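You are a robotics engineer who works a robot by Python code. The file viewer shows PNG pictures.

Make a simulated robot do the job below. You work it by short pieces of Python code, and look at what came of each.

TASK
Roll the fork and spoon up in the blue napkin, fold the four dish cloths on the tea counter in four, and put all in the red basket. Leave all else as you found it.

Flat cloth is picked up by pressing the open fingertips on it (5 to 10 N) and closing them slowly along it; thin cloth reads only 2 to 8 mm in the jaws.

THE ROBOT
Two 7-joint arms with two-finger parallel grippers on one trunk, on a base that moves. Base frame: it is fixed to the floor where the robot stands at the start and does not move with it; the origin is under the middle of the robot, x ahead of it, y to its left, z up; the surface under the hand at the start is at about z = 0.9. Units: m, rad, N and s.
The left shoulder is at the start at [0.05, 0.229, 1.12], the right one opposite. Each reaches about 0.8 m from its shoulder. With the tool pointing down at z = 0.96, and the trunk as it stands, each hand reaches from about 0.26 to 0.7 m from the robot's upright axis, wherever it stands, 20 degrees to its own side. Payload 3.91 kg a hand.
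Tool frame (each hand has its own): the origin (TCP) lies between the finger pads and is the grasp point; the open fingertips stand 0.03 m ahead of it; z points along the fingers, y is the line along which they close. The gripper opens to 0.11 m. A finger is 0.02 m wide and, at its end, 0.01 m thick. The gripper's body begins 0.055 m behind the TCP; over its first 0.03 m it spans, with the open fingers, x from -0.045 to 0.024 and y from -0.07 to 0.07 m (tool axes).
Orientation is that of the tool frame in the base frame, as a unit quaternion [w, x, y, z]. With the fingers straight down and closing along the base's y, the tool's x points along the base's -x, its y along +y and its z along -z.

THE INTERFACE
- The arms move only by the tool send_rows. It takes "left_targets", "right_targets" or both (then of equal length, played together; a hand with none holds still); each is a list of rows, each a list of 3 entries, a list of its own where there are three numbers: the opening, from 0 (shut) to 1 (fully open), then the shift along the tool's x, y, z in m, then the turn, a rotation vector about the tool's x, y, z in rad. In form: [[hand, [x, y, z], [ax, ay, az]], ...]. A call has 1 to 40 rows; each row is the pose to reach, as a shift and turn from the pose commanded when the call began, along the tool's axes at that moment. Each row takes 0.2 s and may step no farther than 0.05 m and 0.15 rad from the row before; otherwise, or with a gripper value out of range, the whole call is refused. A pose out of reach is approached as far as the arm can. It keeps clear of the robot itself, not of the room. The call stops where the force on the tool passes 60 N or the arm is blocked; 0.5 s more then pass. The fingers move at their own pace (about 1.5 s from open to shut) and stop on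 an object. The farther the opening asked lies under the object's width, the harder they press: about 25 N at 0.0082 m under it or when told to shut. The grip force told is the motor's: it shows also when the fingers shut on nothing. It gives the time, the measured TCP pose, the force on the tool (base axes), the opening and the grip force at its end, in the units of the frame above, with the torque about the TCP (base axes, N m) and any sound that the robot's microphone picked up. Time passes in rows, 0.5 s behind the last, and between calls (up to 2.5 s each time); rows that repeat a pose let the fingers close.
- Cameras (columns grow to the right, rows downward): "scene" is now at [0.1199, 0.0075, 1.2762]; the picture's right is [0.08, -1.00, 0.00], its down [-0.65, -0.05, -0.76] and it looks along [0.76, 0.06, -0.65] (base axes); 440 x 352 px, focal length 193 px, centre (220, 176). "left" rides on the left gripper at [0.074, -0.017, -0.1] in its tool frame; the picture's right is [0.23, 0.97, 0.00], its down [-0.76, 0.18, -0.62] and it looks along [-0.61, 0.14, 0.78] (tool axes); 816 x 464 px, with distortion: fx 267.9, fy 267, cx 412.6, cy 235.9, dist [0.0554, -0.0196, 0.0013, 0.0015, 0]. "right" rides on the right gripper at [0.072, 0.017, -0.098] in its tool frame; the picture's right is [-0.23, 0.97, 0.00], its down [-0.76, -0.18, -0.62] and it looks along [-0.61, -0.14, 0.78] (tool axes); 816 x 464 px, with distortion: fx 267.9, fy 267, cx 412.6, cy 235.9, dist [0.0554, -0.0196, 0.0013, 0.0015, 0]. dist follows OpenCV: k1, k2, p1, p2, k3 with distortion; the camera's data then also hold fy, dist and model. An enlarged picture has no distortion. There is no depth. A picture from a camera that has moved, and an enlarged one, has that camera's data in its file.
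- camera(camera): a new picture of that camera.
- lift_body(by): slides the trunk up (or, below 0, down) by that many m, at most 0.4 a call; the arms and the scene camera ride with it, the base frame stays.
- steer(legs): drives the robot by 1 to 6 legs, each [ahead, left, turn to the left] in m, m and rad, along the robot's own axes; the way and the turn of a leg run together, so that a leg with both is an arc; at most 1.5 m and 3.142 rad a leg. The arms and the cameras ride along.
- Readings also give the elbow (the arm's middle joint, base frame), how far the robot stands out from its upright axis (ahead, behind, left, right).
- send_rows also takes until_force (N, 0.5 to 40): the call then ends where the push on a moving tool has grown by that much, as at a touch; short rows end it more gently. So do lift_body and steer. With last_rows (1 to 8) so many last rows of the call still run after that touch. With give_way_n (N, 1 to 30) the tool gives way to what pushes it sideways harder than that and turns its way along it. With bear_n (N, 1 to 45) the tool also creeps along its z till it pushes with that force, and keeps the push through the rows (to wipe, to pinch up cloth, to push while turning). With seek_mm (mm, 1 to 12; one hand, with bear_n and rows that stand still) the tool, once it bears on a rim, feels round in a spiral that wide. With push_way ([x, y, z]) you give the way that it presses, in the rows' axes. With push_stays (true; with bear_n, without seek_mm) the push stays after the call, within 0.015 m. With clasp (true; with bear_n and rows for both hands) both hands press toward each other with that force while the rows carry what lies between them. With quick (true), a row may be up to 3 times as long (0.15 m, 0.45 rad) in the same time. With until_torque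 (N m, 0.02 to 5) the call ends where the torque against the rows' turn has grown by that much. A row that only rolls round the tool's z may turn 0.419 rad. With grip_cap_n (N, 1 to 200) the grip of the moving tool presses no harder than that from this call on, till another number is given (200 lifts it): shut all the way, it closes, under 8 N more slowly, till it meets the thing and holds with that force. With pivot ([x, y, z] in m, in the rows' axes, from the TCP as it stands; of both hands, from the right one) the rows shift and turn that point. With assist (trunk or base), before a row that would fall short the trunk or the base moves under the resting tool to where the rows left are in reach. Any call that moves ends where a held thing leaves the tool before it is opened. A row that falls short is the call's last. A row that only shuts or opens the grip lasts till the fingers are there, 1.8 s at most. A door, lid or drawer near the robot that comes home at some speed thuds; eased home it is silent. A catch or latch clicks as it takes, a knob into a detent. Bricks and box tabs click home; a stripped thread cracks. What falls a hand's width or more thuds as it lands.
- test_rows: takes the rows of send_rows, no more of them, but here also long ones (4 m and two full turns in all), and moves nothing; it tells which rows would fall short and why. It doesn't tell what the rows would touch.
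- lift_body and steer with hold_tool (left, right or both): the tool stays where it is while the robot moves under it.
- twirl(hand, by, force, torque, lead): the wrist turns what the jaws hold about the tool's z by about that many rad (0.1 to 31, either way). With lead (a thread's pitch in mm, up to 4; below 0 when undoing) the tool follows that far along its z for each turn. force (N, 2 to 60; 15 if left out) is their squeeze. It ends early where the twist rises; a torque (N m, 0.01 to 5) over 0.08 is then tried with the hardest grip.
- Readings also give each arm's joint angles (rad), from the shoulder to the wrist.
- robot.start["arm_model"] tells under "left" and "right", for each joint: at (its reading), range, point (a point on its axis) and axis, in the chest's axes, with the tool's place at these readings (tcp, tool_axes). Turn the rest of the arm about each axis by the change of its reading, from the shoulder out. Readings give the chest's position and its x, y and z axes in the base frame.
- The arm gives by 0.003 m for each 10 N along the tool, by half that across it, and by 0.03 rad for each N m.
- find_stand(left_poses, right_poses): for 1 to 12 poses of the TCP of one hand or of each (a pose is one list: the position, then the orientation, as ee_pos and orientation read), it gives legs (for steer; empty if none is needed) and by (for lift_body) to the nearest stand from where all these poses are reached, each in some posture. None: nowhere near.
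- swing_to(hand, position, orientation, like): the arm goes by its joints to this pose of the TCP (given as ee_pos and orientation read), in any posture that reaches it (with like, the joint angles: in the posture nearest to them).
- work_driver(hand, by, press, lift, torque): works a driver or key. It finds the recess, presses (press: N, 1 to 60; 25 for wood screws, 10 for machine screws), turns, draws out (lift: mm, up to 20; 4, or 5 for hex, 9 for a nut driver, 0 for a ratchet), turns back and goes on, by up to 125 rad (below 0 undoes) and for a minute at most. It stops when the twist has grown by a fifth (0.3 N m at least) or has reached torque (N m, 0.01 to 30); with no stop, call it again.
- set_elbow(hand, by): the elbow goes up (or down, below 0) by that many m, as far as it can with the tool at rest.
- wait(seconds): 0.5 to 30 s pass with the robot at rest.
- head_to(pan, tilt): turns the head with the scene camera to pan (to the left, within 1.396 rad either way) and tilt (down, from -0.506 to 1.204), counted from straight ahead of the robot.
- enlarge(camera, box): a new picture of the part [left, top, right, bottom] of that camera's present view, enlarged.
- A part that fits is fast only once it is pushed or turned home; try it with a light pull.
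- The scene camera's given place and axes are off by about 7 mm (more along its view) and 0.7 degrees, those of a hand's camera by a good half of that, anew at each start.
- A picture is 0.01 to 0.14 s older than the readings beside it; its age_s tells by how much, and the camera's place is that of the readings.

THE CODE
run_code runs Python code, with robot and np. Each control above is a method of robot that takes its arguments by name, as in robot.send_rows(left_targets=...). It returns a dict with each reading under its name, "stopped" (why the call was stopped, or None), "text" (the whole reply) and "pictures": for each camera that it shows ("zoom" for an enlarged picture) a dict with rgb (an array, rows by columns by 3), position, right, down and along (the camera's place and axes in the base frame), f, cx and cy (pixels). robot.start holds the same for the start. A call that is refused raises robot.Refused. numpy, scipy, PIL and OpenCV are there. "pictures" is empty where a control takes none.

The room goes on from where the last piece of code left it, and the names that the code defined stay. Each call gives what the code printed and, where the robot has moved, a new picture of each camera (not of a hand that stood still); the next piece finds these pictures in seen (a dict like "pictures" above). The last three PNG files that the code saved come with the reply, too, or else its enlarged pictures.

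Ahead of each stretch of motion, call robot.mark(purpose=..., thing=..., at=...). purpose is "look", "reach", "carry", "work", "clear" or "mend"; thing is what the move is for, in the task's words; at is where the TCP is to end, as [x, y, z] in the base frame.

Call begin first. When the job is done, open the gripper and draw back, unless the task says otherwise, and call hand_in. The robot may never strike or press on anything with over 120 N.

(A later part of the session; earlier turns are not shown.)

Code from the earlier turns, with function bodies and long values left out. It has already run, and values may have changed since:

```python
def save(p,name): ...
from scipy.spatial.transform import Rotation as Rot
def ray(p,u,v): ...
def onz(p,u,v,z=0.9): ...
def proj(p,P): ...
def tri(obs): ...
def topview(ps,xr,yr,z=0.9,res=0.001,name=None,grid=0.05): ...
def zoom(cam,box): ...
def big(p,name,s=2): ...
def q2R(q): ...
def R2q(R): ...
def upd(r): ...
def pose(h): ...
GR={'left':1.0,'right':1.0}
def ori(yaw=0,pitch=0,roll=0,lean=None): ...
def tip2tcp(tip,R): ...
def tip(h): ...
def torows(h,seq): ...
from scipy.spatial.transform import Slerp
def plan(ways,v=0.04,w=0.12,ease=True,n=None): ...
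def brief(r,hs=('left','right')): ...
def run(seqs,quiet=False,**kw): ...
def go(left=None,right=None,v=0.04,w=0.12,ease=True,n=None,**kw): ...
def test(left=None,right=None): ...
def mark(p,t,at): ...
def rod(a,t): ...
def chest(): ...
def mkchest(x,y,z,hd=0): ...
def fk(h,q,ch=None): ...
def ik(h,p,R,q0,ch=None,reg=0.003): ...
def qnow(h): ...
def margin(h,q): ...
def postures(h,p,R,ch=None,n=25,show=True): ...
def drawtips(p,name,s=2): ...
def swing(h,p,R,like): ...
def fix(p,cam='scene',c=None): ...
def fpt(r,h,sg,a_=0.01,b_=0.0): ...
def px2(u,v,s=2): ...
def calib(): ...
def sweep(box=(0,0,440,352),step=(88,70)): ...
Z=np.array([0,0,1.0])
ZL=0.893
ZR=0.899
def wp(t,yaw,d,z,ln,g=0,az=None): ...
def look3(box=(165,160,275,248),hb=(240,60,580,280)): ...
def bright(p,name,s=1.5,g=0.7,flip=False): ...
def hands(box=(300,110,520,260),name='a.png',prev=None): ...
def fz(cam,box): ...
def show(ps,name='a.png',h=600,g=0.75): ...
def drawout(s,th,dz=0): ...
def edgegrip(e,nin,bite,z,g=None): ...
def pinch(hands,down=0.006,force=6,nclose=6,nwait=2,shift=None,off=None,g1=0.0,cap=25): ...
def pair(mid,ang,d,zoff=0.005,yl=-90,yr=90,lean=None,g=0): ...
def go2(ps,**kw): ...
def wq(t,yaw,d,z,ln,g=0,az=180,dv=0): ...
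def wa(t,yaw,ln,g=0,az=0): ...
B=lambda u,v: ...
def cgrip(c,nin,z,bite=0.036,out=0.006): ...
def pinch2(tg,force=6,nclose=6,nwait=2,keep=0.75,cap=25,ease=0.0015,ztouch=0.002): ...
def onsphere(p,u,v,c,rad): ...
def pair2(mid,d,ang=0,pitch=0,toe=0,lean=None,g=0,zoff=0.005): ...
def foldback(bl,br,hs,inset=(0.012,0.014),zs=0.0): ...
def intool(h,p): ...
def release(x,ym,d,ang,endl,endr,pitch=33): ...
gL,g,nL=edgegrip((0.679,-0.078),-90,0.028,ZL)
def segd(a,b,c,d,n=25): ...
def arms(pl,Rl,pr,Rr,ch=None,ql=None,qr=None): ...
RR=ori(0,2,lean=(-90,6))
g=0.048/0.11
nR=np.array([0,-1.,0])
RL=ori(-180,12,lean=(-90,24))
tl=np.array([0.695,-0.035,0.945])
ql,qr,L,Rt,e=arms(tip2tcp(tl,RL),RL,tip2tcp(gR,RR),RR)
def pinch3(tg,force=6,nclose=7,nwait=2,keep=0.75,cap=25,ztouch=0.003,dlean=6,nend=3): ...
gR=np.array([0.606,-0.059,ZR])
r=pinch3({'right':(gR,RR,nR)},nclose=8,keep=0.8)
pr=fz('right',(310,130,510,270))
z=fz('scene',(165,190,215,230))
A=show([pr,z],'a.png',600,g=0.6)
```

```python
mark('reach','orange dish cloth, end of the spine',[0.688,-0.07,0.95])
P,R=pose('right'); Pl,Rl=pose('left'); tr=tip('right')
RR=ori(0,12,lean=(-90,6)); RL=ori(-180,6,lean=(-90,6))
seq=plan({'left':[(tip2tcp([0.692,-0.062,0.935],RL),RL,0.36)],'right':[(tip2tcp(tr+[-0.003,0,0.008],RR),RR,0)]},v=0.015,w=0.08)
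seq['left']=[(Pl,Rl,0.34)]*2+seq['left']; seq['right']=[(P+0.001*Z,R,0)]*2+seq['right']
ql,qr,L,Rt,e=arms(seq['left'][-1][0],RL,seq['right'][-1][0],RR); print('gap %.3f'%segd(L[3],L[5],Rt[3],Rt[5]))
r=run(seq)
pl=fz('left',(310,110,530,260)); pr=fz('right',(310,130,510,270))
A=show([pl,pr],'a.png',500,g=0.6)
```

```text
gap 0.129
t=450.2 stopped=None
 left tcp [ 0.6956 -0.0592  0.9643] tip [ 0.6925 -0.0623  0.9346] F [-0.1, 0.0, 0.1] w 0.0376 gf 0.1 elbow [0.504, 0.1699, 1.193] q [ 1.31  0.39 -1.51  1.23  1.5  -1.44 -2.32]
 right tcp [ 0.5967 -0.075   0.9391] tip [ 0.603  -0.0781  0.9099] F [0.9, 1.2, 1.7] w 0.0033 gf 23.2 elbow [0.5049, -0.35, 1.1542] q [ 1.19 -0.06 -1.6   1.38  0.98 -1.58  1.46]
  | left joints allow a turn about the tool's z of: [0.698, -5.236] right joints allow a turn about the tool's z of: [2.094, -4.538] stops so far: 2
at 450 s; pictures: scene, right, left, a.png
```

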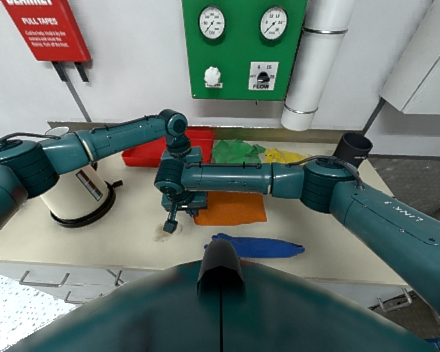

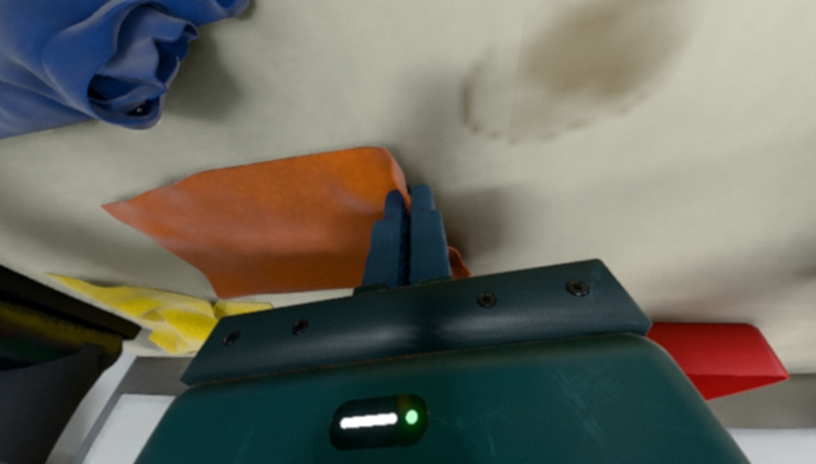

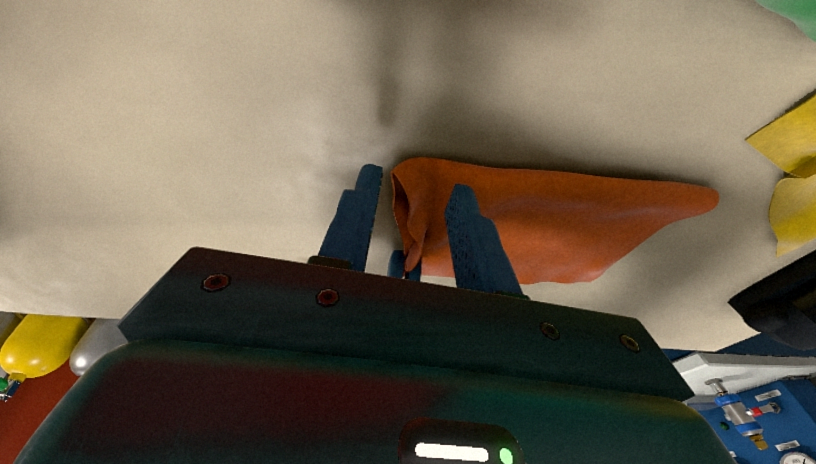

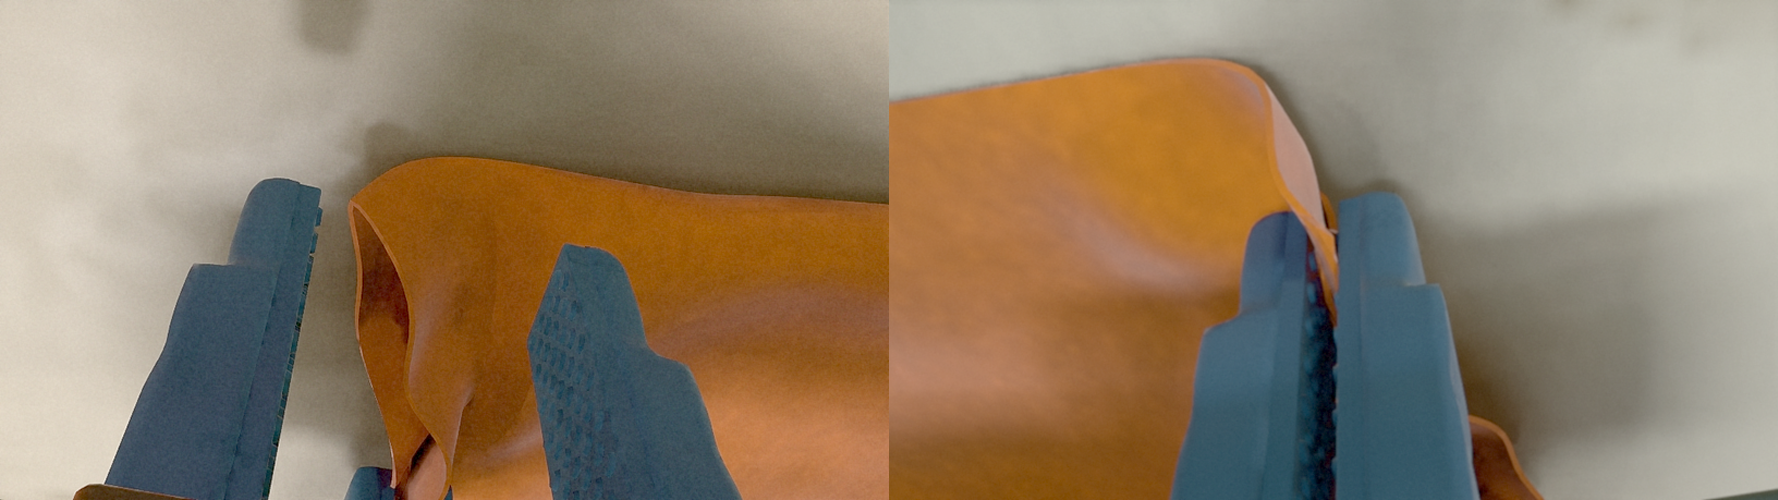

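```python
for z_ in (0.9,0.91,0.92): print(z_,onz(*A(352,203),z_).round(4),onz(*A(450,157),z_).round(4),onz(*A(358,340),z_).round(4))
RL=ori(-180,6,lean=(-90,6)); gL=np.array([0.686,-0.067,ZL]); g=0.04/0.11
r=go(left=[(tip2tcp(gL+0.012*Z,RL),RL,g)],v=0.015,quiet=True)
pl0=fz('left',(310,110,530,260))
r=pinch3({'left':(gL,RL,nL)},nclose=6,keep=0.5,force=4,dlean=3,nwait=1)
pl=fz('left',(310,110,530,260))
A=show([pl0,pl],'a.png',500,g=0.6)
```

```text
0.9 [ 0.6804 -0.0535  0.9   ] [ 0.6939 -0.0703  0.9   ] [ 0.6451 -0.061   0.9   ]
0.91 [ 0.6867 -0.0522  0.91  ] [ 0.6993 -0.0679  0.91  ] [ 0.6537 -0.0592  0.91  ]
0.92 [ 0.693  -0.0509  0.92  ] [ 0.7047 -0.0655  0.92  ] [ 0.6623 -0.0574  0.92  ]
t=454.1 stopped=None
 left tcp [ 0.6882 -0.0726  0.9266] tip [ 0.685  -0.0774  0.8972] F [-0.4, -0.4, 2.8] w 0.0025 gf 20.0 elbow [0.4982, 0.1649, 1.169] q [ 1.22  0.37 -1.5   1.2   1.48 -1.35 -2.34]
  | left joints allow a turn about the tool's z of: [0.524, -5.411] stops so far: 2
at 454 s; pictures: scene, left, a.png
```

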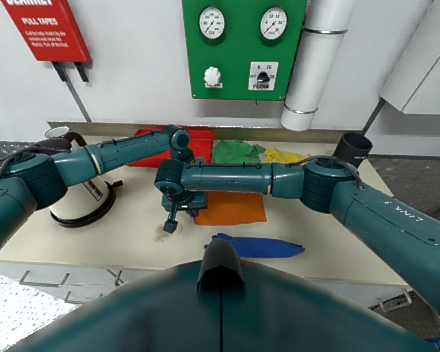

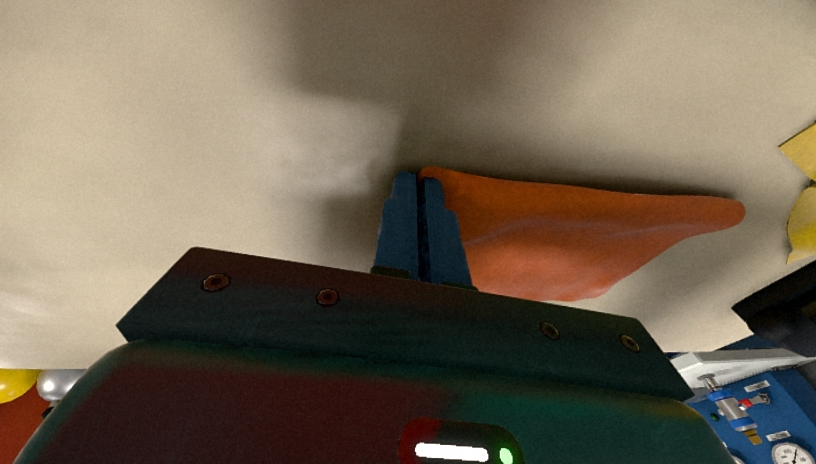

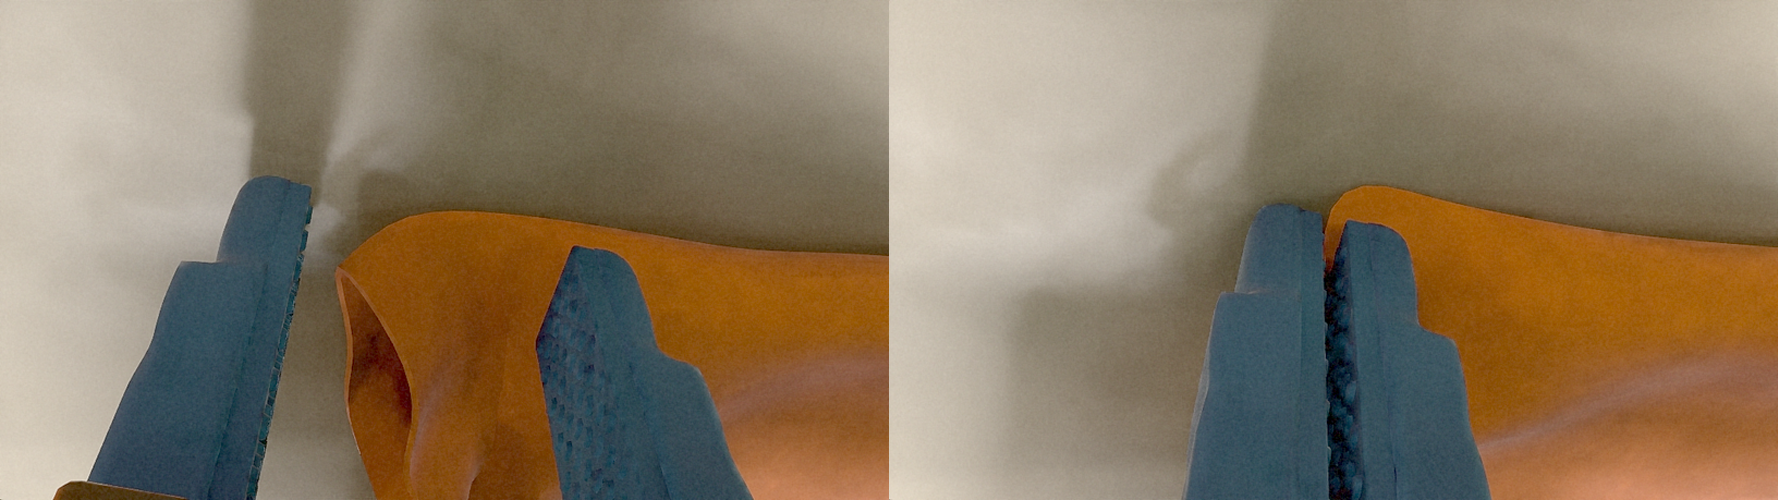

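```python
def pair3(mid,d,ang,pl=10,pr=14,ln=0,g=0):
    v=np.array([-np.sin(np.radians(ang)),np.cos(np.radians(ang)),0]); m=np.array(mid,float)
    Rl=ori(-90+ang,pl,lean=(ang,ln)); Rr=ori(90+ang,pr,lean=(ang,ln))
    return (tip2tcp(m+v*d/2,Rl),Rl,g),(tip2tcp(m-v*d/2+0.005*Z,Rr),Rr,g)
mark('work','orange dish cloth, second fold',[0.63,-0.04,1.18])
ps_=[pair3((0.645,-0.08,0.94),0.087,-89,9,13,6),pair3((0.645,-0.08,1.03),0.091,-80,11,14,4),pair3((0.64,-0.06,1.135),0.093,-40,11,14,0),pair3((0.63,-0.04,1.155),0.093,0,11,14,0)]
test([p[0] for p in ps_],[p[1] for p in ps_])
ql=qr=None
for p in ps_:
    ql,qr,L,Rt,e=arms(p[0][0],p[0][1],p[1][0],p[1][1],None,ql,qr); print('gap %.3f'%segd(L[3],L[5],Rt[3],Rt[5]),L[3].round(2),Rt[3].round(2),round(e,4))
r=go2(ps_,v=0.035,w=0.13)
z=fz('scene',(120,90,260,220)); pl=fz('left',(300,30,530,240)); pr=fz('right',(290,30,520,240))
A=show([z],'a.png',700,g=0.7); Bv=show([pl,pr],'b.png',480,g=0.65)
```

```text
every row is in reach
gap 0.122 [0.51 0.15 1.19] [ 0.51 -0.36  1.17] 0.0
gap 0.152 [0.51 0.16 1.23] [ 0.52 -0.38  1.21] 0.0
gap 0.188 [0.49 0.22 1.28] [ 0.53 -0.42  1.25] 0.0
gap 0.188 [0.45 0.28 1.29] [ 0.53 -0.4   1.26] 0.0
t=457.7 stopped=None
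 left tcp [0.6307 0.0119 1.1837] tip [0.6307 0.0062 1.1543] F [-0.2, -3.2, -0.3] w 0.0024 gf 20.6 elbow [0.4529, 0.2752, 1.2839] q [ 1.61  0.78 -1.31  1.74  1.76 -1.7  -0.57]
 right tcp [ 0.629  -0.0929  1.1896] tip [ 0.629  -0.0854  1.1606] F [-1.0, 3.7, 0.5] w 0.0032 gf 21.9 elbow [0.5289, -0.404, 1.2682] q [ 1.54  0.11 -1.19  1.42  1.56 -1.69 -0.28]
  | left joints allow a turn about the tool's z of: [2.443, -3.665] right joints allow a turn about the tool's z of: [3.316, -2.618] stops so far: 2
at 458 s; pictures: scene, right, left, a.png, b.png
```

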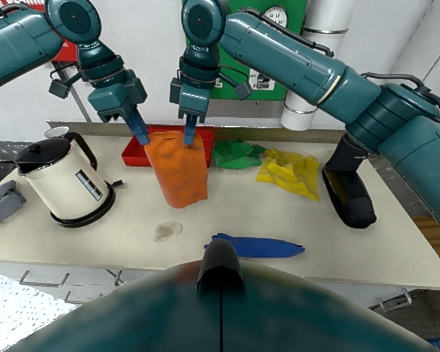

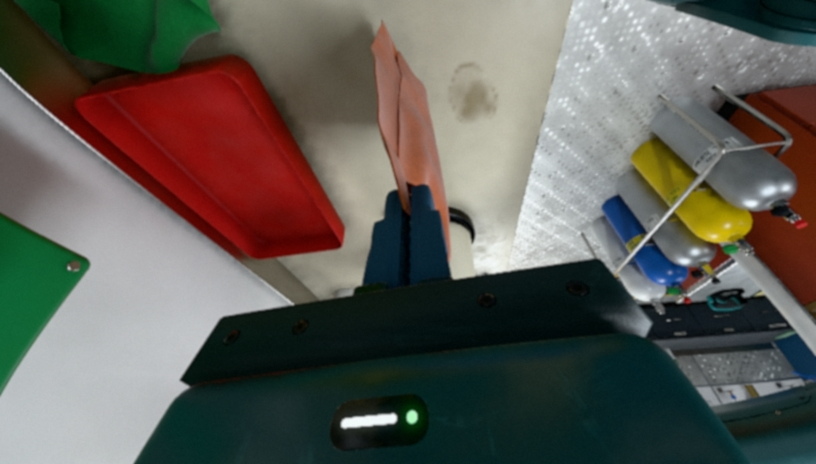

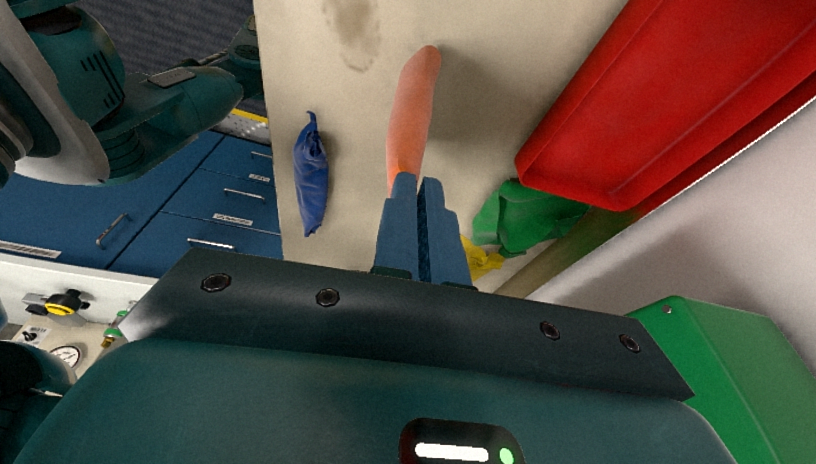

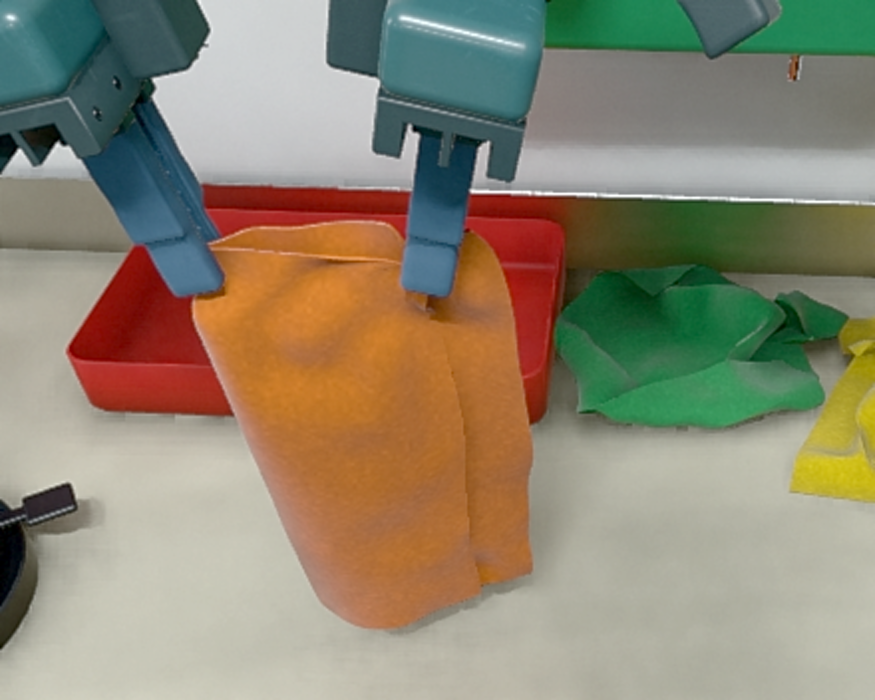

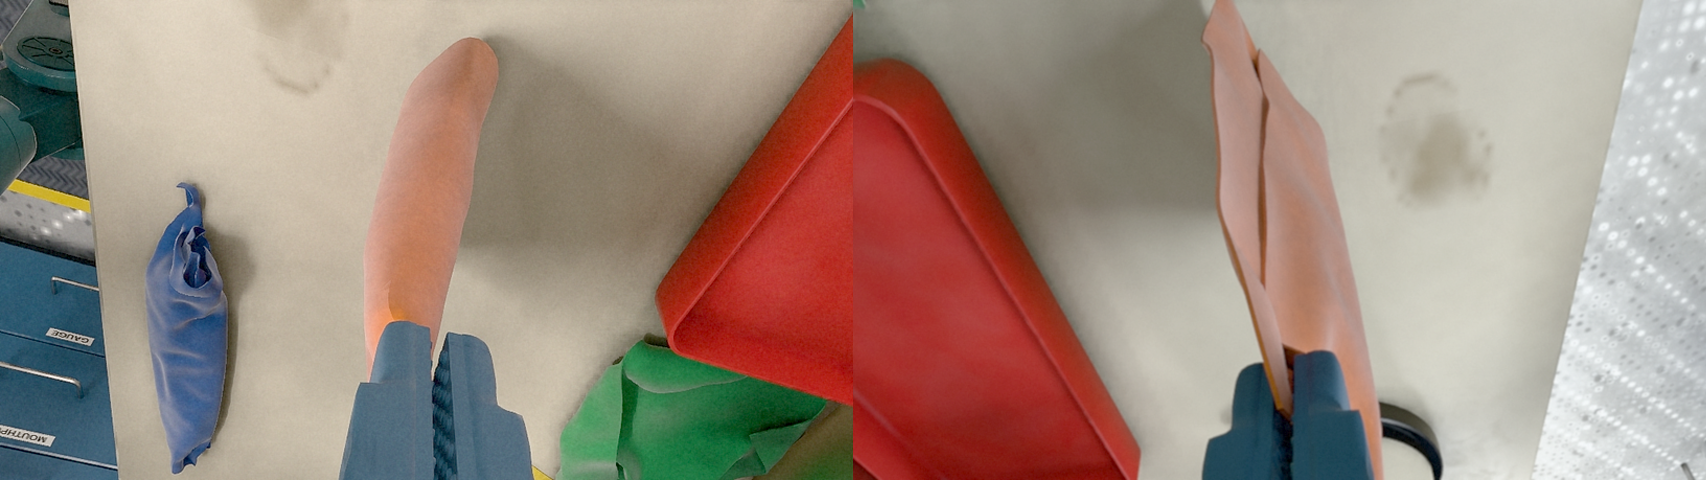

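```python
print('spine bottom',tri([A(370,628),Bv(475,38)])); print('corner',tri([A(532,572),Bv(1222,-3)]), tri([A(480,595),Bv(1260,52)]))
zk=fz('scene',(0,115,140,227)); K=show([zk],'a.png',800,g=0.7)
pk=fix(robot.camera(camera='scene')['pictures']['scene'])
print('lever tip',onz(pk,122,182,0.92),onz(pk,122,182,0.93))
```

```text
spine bottom (array([ 0.65281404, -0.00852186,  0.86289447]), [np.float64(0.007214301016083039), np.float64(0.007214301016083207)])
corner (array([ 0.64156568, -0.1156631 ,  0.94697011]), [np.float64(0.00531083530199291), np.float64(0.005310835301992817)]) (array([ 0.63238046, -0.08777855,  0.93686257]), [np.float64(0.003674547706878083), np.float64(0.0036745477068780676)])
lever tip [0.71939125 0.17609024 0.92      ] [0.71055896 0.1693595  0.93      ]
at 459 s; pictures: a.png
```

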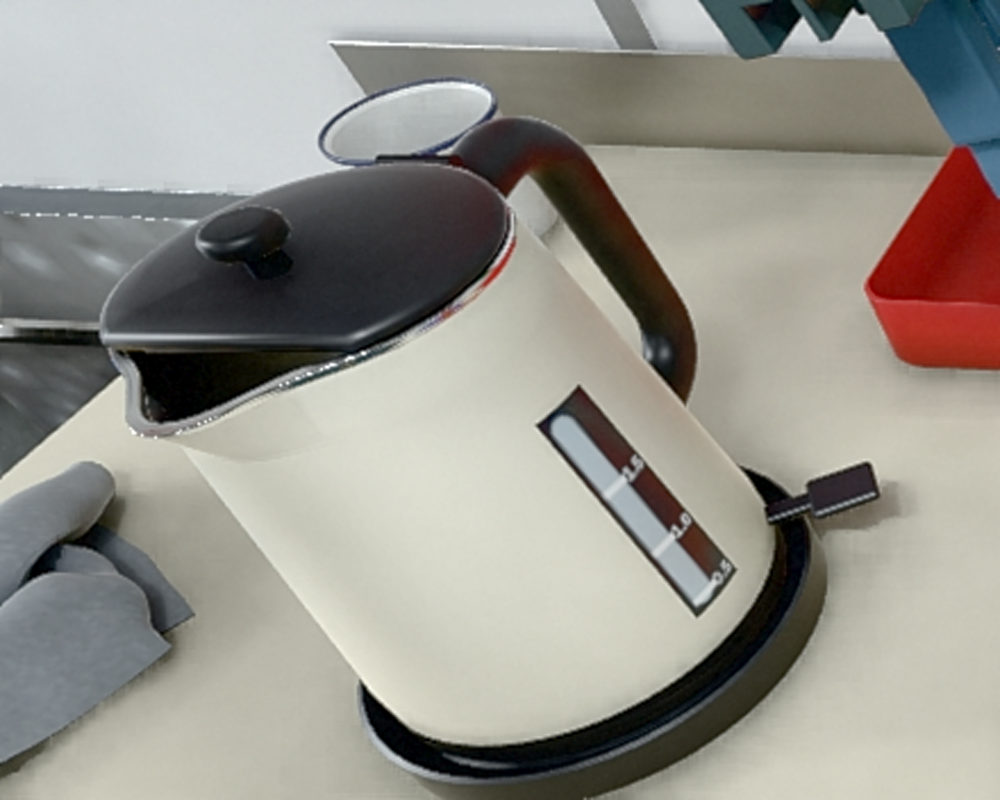

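```python
def pair4(mid,d,ang=0,pl=4,pr=21,ln=0,g=0,ro=(0,0,0)):
    a,b=pair3(mid,d,ang,pl,pr,ln,g); return a,(b[0]+np.array(ro),b[1],b[2])
ym=0.008; d=0.091
mark('work','orange dish cloth, second fold',[0.78,ym,0.995])
ps_=[pair4((0.615,-0.005,1.15),d,0,8,17,2,ro=(0,0,-0.01)),pair4((0.63,ym,1.115),d,ln=4,ro=(0,0,-0.015)),pair4((0.685,ym,1.06),d,ln=10,ro=(-0.003,0,-0.014)),pair4((0.745,ym,1.005),d,ln=17,ro=(-0.005,0,-0.013)),pair4((0.787,ym,0.972),d,ln=22,ro=(-0.005,0,-0.012))]
test([p[0] for p in ps_],[p[1] for p in ps_])
def kettle_gap(L):
    a=np.array([0.655,0.278,0.9]); b=np.array([0.655,0.278,1.075])
    return min(segd(L[3],L[5],a,b),segd(L[2],L[3],a,b),segd(L[5],L[6],a,b))-0.076
ql=qr=None
for p in ps_:
    ql,qr,L,Rt,e=arms(p[0][0],p[0][1],p[1][0],p[1][1],None,ql,qr); print('gap %.3f'%segd(L[3],L[5],Rt[3],Rt[5]),'kettle %.3f'%kettle_gap(L),L[3].round(2),Rt[3].round(2),round(e,4))
```

```text
every row is in reach
gap 0.186 kettle 0.218 [0.43 0.3  1.28] [ 0.53 -0.39  1.26] 0.0
gap 0.187 kettle 0.202 [0.43 0.3  1.27] [ 0.53 -0.39  1.23] 0.0
gap 0.187 kettle 0.164 [0.44 0.29 1.25] [ 0.52 -0.39  1.21] 0.0
gap 0.186 kettle 0.126 [0.46 0.27 1.23] [ 0.52 -0.37  1.19] 0.0
gap 0.186 kettle 0.105 [0.47 0.25 1.21] [ 0.51 -0.35  1.18] 0.0
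at 459 s; pictures: scene
```

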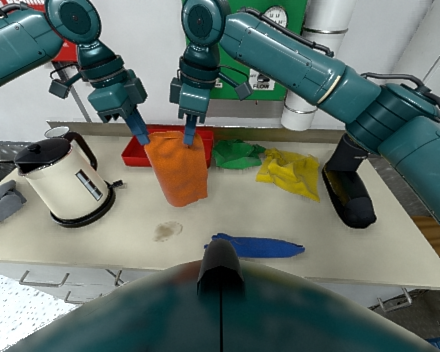

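```python
r=go2(ps_,v=0.024)
z=fz('scene',(130,130,230,220)); pl=fz('left',(180,30,560,270)); pr=fz('right',(270,30,650,270))
A=show([z],'a.png',700,g=0.7); Bv=show([pl,pr],'b.png',480,g=0.65)
```

```text
t=461.9 stopped=None
 left tcp [0.7752 0.0531 0.9988] tip [0.7864 0.0509 0.9711] F [-0.8, -5.5, -1.2] w 0.0024 gf 20.6 elbow [0.467, 0.2492, 1.21] q [ 1.33  0.67 -1.5   1.39  1.19 -1.13 -0.81]
 right tcp [ 0.7719 -0.0484  0.9912] tip [ 0.7823 -0.0377  0.9652] F [0.0, 6.8, 1.9] w 0.0032 gf 22.9 elbow [0.513, -0.345, 1.176] q [ 1.25 -0.07 -1.38  0.88  1.11 -1.02 -0.7 ]
  | left joints allow a turn about the tool's z of: [2.269, -4.887] right joints allow a turn about the tool's z of: [4.014, -2.269] stops so far: 2
at 462 s; pictures: scene, right, left, a.png, b.png
```

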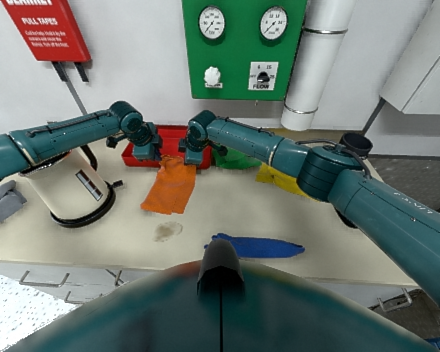

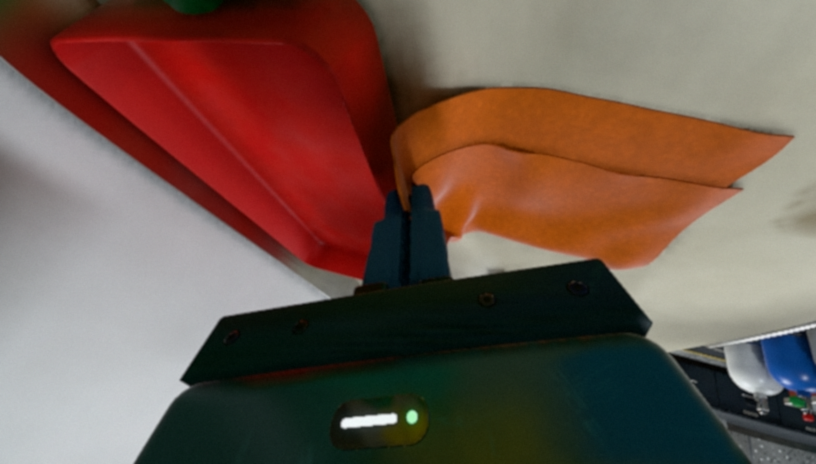

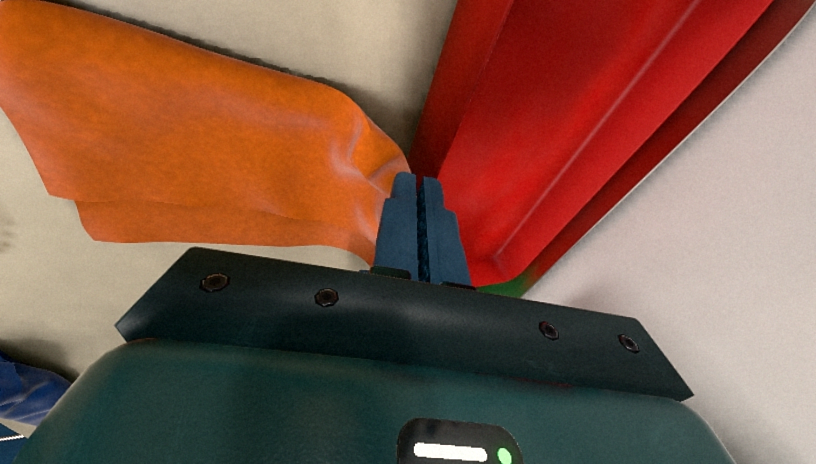

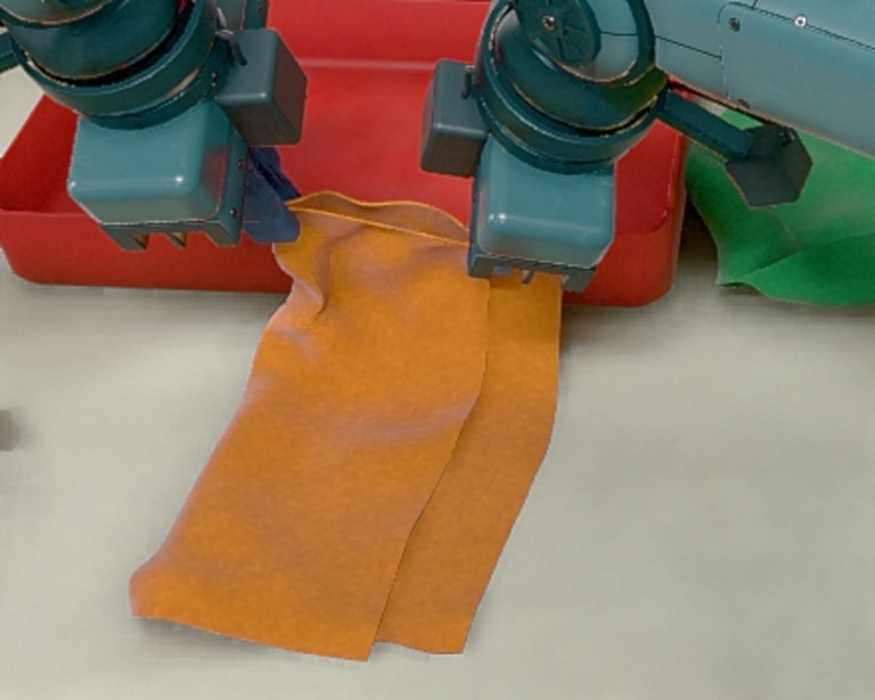

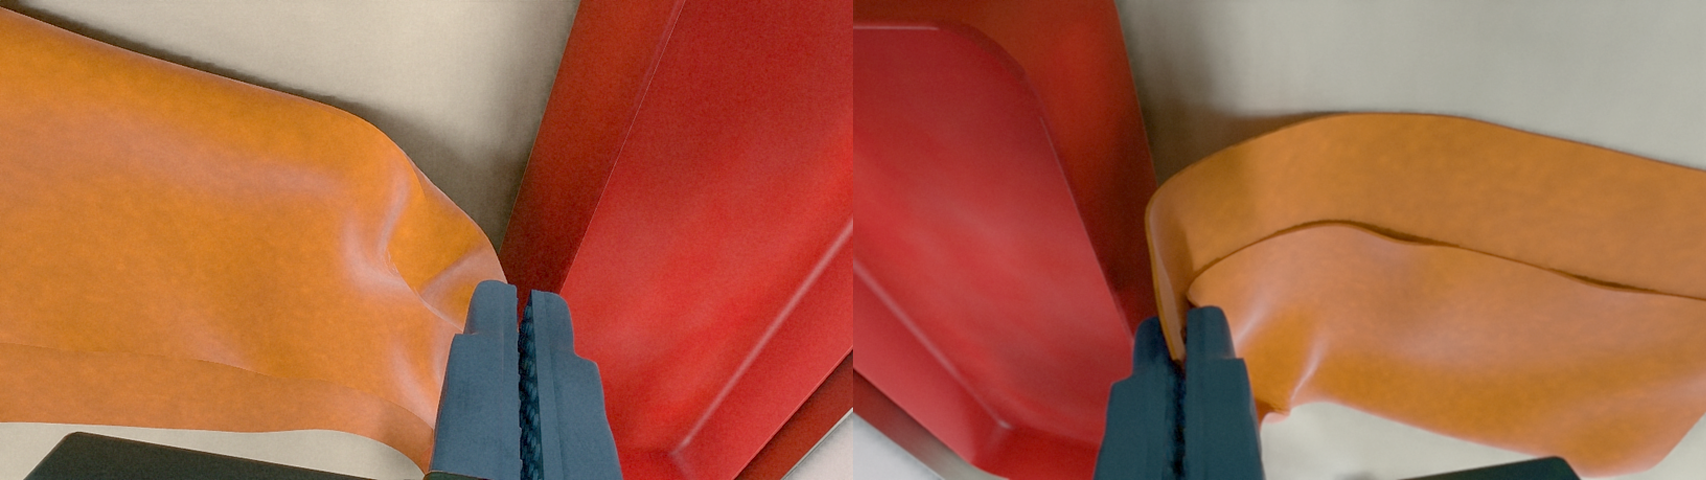

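```python
e1=onz(*A(132,612),0.899); e2=onz(*A(463,653),0.895); e3=onz(*A(367,660),0.897); f1=onz(*A(245,395),0.899); f2=onz(*A(550,450),0.895)
print(e1,e2,e3,f1,f2)
d=0.086
ps_=[pair4((0.745,0.009,0.972),d,-3,ln=26,ro=(0,0,-0.011)),pair4((0.69,0.012,0.962),d,-5,ln=29,ro=(0.005,0,-0.008))]
test([p[0] for p in ps_],[p[1] for p in ps_])
ql=qr=None
for p in ps_:
    ql,qr,L,Rt,e=arms(p[0][0],p[0][1],p[1][0],p[1][1],None,ql,qr); print('gap %.3f'%segd(L[3],L[5],Rt[3],Rt[5]),'kettle %.3f'%kettle_gap(L),L[3].round(2),Rt[3].round(2),round(e,4))
r=go2(ps_,v=0.02)
pl=fz('left',(230,30,570,260)); pr=fz('right',(250,30,590,260))
Bv=show([pl,pr],'b.png',520,g=0.65)
```

```text
[0.6260782  0.09243078 0.899     ] [ 0.6095493  -0.04400353  0.895     ] [ 0.60496432 -0.0065858   0.897     ] [0.74492153 0.07379416 0.899     ] [ 0.71570381 -0.06933927  0.895     ]
every row is in reach
gap 0.181 kettle 0.110 [0.44 0.28 1.21] [ 0.51 -0.37  1.16] 0.0
gap 0.181 kettle 0.124 [0.41 0.31 1.2 ] [ 0.5  -0.39  1.14] 0.0
t=463.5 stopped=None
 left tcp [0.6805 0.0601 0.9886] tip [0.6948 0.0568 0.9624] F [-0.1, -2.9, -0.5] w 0.0024 gf 20.1 elbow [0.4051, 0.312, 1.2048] q [ 1.23  0.95 -1.52  1.9   0.93 -1.06 -0.58]
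 right tcp [ 0.6774 -0.0419  0.9818] tip [ 0.6918 -0.0324  0.9573] F [0.1, 4.3, 1.1] w 0.0032 gf 22.2 elbow [0.5081, -0.3921, 1.155] q [ 1.19  0.08 -1.53  1.45  0.72 -1.12 -0.09]
  | left joints allow a turn about the tool's z of: [2.793, -4.712] right joints allow a turn about the tool's z of: [3.491, -3.665] stops so far: 2
at 464 s; pictures: scene, right, left, b.png
```

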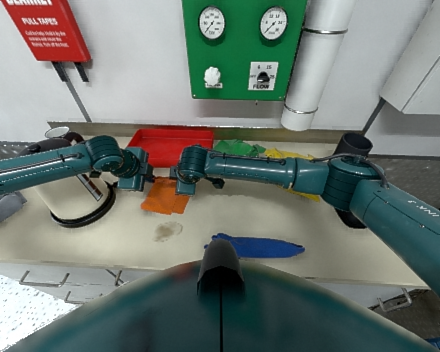

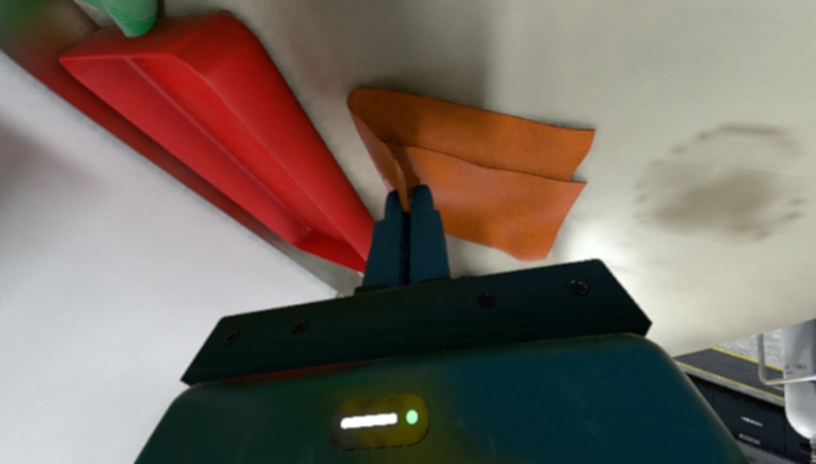

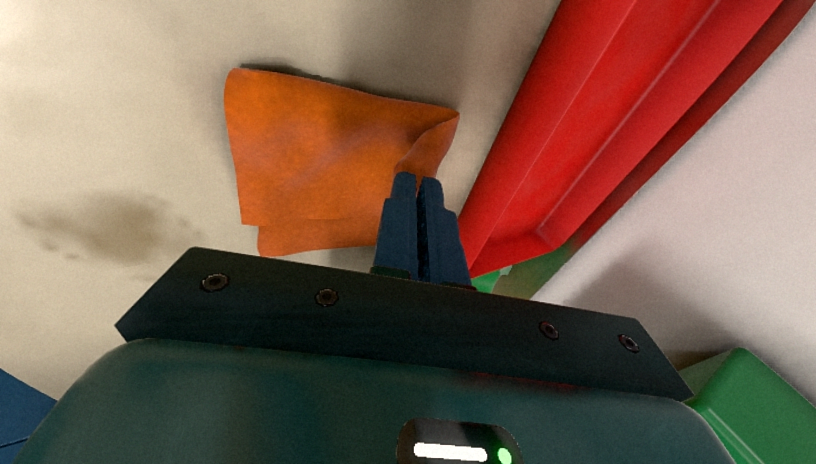

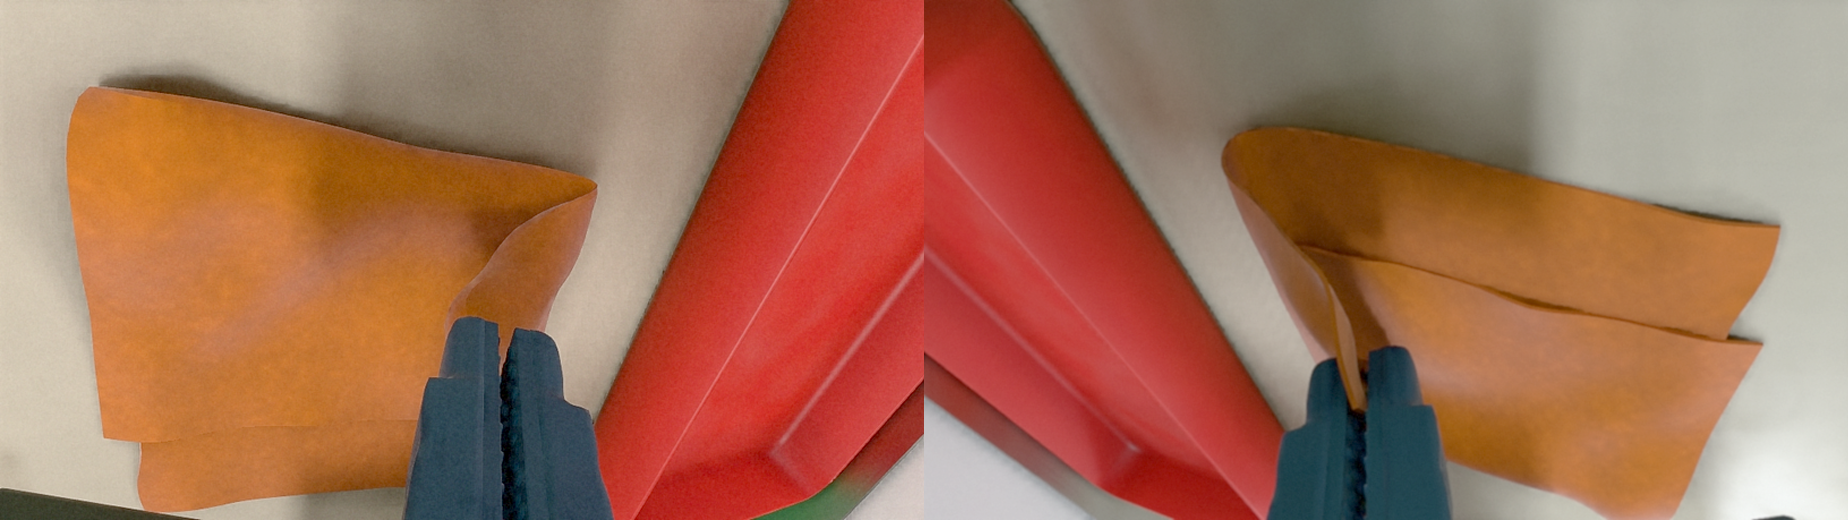

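```python
mark('mend','orange dish cloth, set down to refold',[0.68,-0.13,0.945])
ps_=[pair4((0.695,-0.05,0.965),0.085,18,8,16,26,ro=(0,0,-0.005)),pair4((0.68,-0.115,0.915),0.085,42,10,12,28)]
test([p[0] for p in ps_],[p[1] for p in ps_])
ql=qr=None
for p in ps_:
    ql,qr,L,Rt,e=arms(p[0][0],p[0][1],p[1][0],p[1][1],None,ql,qr); print('gap %.3f'%segd(L[3],L[5],Rt[3],Rt[5]),'kettle %.3f'%kettle_gap(L),L[3].round(2),Rt[3].round(2),round(e,4))
u=np.array([np.cos(np.radians(42)),np.sin(np.radians(42)),0]); m=np.array([0.68,-0.115,0.915])
b=pair4(m,0.085,42,10,12,28,g=0.15); c=pair4(m-u*0.025+0.002*Z,0.09,42,10,12,28,g=0.2)
Rl=ori(-50,4); Rr=ori(135,4)
seq=plan({'left':[p[0] for p in ps_],'right':[p[1] for p in ps_]},v=0.025,w=0.12)
r=run(seq,quiet=True)
seq=plan({'left':[c[0],(tip2tcp([0.585,-0.06,0.975],Rl),Rl,0.31)],'right':[c[1],(tip2tcp([0.70,-0.24,0.985],Rr),Rr,0.31)]},v=[0.012,0.03],w=0.13)
for i,h in enumerate(('left','right')): seq[h]=[b[i]]*2+[(p,R,max(g_,0.15)) for p,R,g_ in seq[h]]
r=run(seq)
ps=sweep((140,150,260,230),step=(60,48))
_=topview(ps,(0.56,0.82),(-0.26,0.12),z=0.897,res=0.0003,name='top.png',grid=0.02)
```

```text
every row is in reach
gap 0.176 kettle 0.141 [0.45 0.26 1.18] [ 0.51 -0.45  1.17] 0.0
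gap 0.169 kettle 0.138 [0.48 0.17 1.13] [ 0.49 -0.49  1.15] 0.0
t=468.2 stopped=None
 left tcp [ 0.584  -0.0583  1.006 ] tip [ 0.5852 -0.0599  0.9761] F [-0.3, -0.4, -0.2] w 0.0329 gf 0.0 elbow [0.461, 0.2258, 1.153] q [ 1.1   0.58 -1.25  1.92  1.19 -1.67  0.36]
 right tcp [ 0.7011 -0.2408  1.0158] tip [ 0.6996 -0.2393  0.9859] F [-0.2, 0.5, 0.8] w 0.0324 gf 0.0 elbow [0.5141, -0.477, 1.2339] q [ 1.45  0.36 -1.59  1.28  1.55 -1.47 -1.44]
  | left joints allow a turn about the tool's z of: [3.316, -2.793] right joints allow a turn about the tool's z of: [4.363, -1.571] stops so far: 2
at 468 s; pictures: scene, right, left, top.png
```

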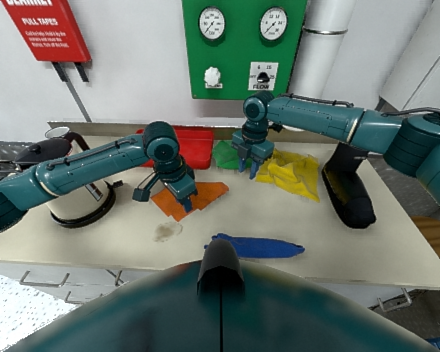

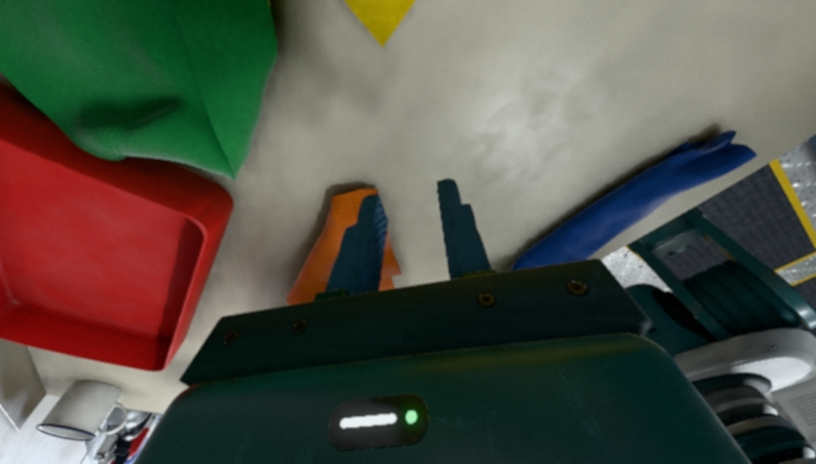

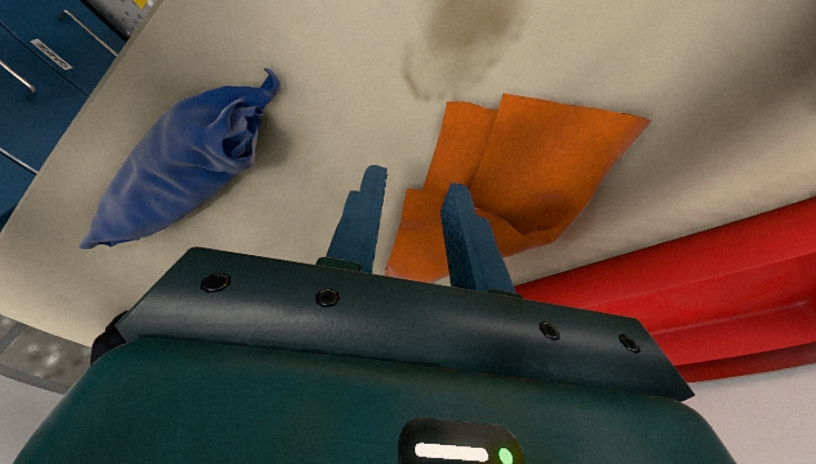

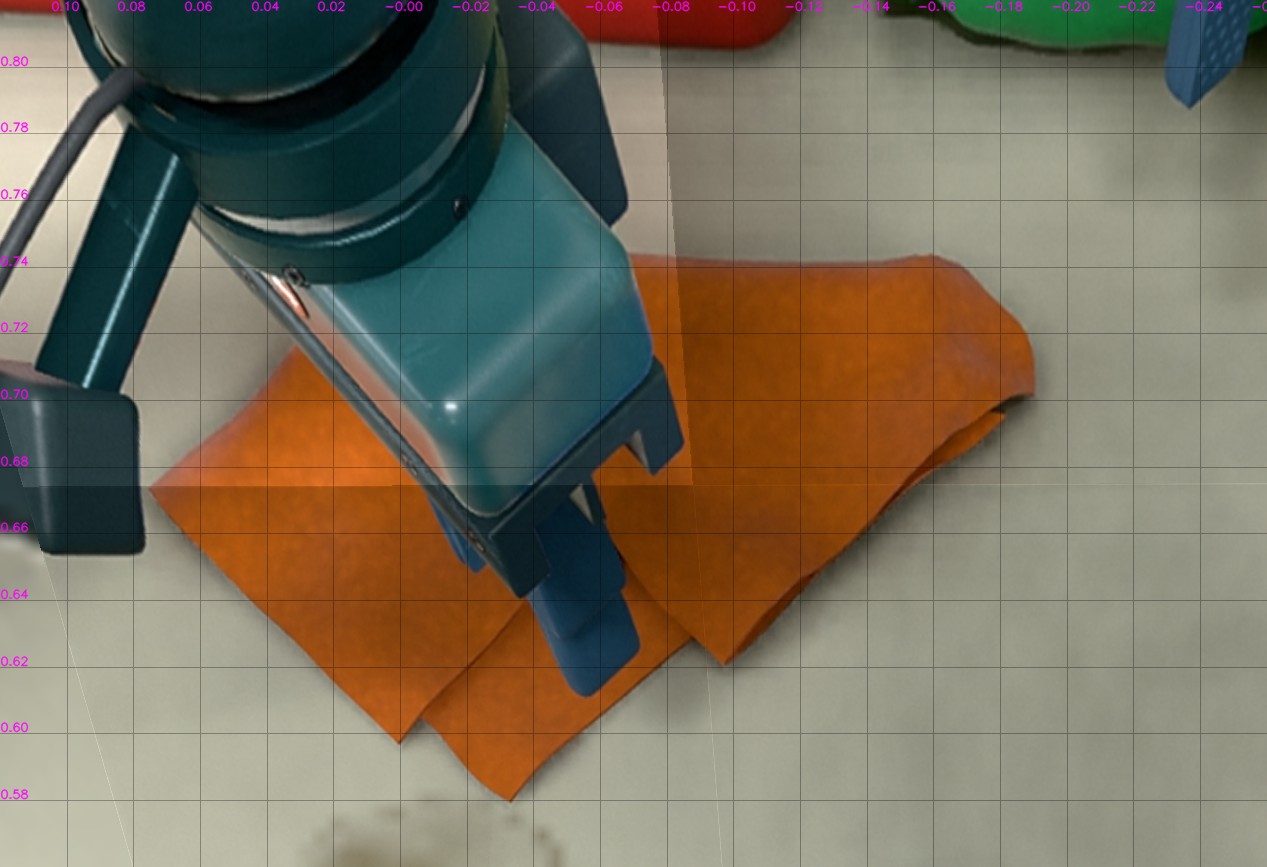

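```python
gL,g,nL=cgrip((0.580,-0.033),-2,ZL,bite=0.027,out=0.007); RL=ori(-92,lean=(-2,3))
gR,g,nR=cgrip((0.704,-0.190),88,ZR,bite=0.027,out=0.007); RR=ori(0,lean=(88,1))
mark('mend','orange dish cloth, two corners',tip2tcp(gL,RL))
Rm=ori(60,2); Rl=ori(-75,2)
wl=[(tip2tcp(gL+[-0.002,-0.008,0.045],Rl),Rl,g),(tip2tcp(gL+0.012*Z,RL),RL,g)]
wr=[(tip2tcp([0.70,-0.205,0.96],Rm),Rm,g),(tip2tcp(gR+0.032*Z,RR),RR,g)]
test(wl,wr)
r=go(left=wl,right=wr,v=0.03,w=0.143)
pl=fz('left',(320,120,500,240)); pr=fz('right',(330,120,510,240)); z=fz('scene',(205,172,241,202))
A=show([pl,pr],'a.png',500,g=0.65); Bv=show([z],'b.png',500,g=0.65)
```

```text
every row is in reach
t=472.2 stopped=None
 left tcp [ 0.5886 -0.0338  0.934 ] tip [ 0.5903 -0.034   0.9041] F [0.0, -0.2, 0.3] w 0.0329 gf 0.0 elbow [0.4492, 0.2381, 1.1431] q [ 1.06  0.63 -1.41  1.84  1.08 -1.51 -0.42]
 right tcp [ 0.7044 -0.1807  0.9598] tip [ 0.7045 -0.1803  0.9298] F [0.0, 0.8, 0.7] w 0.0324 gf 0.0 elbow [0.521, -0.416, 1.2032] q [ 1.36  0.16 -1.62  1.11  1.42 -1.39  0.97]
  | left joints allow a turn about the tool's z of: [2.618, -3.84] right joints allow a turn about the tool's z of: [2.094, -3.84] stops so far: 2
at 472 s; pictures: scene, right, left, a.png, b.png
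```

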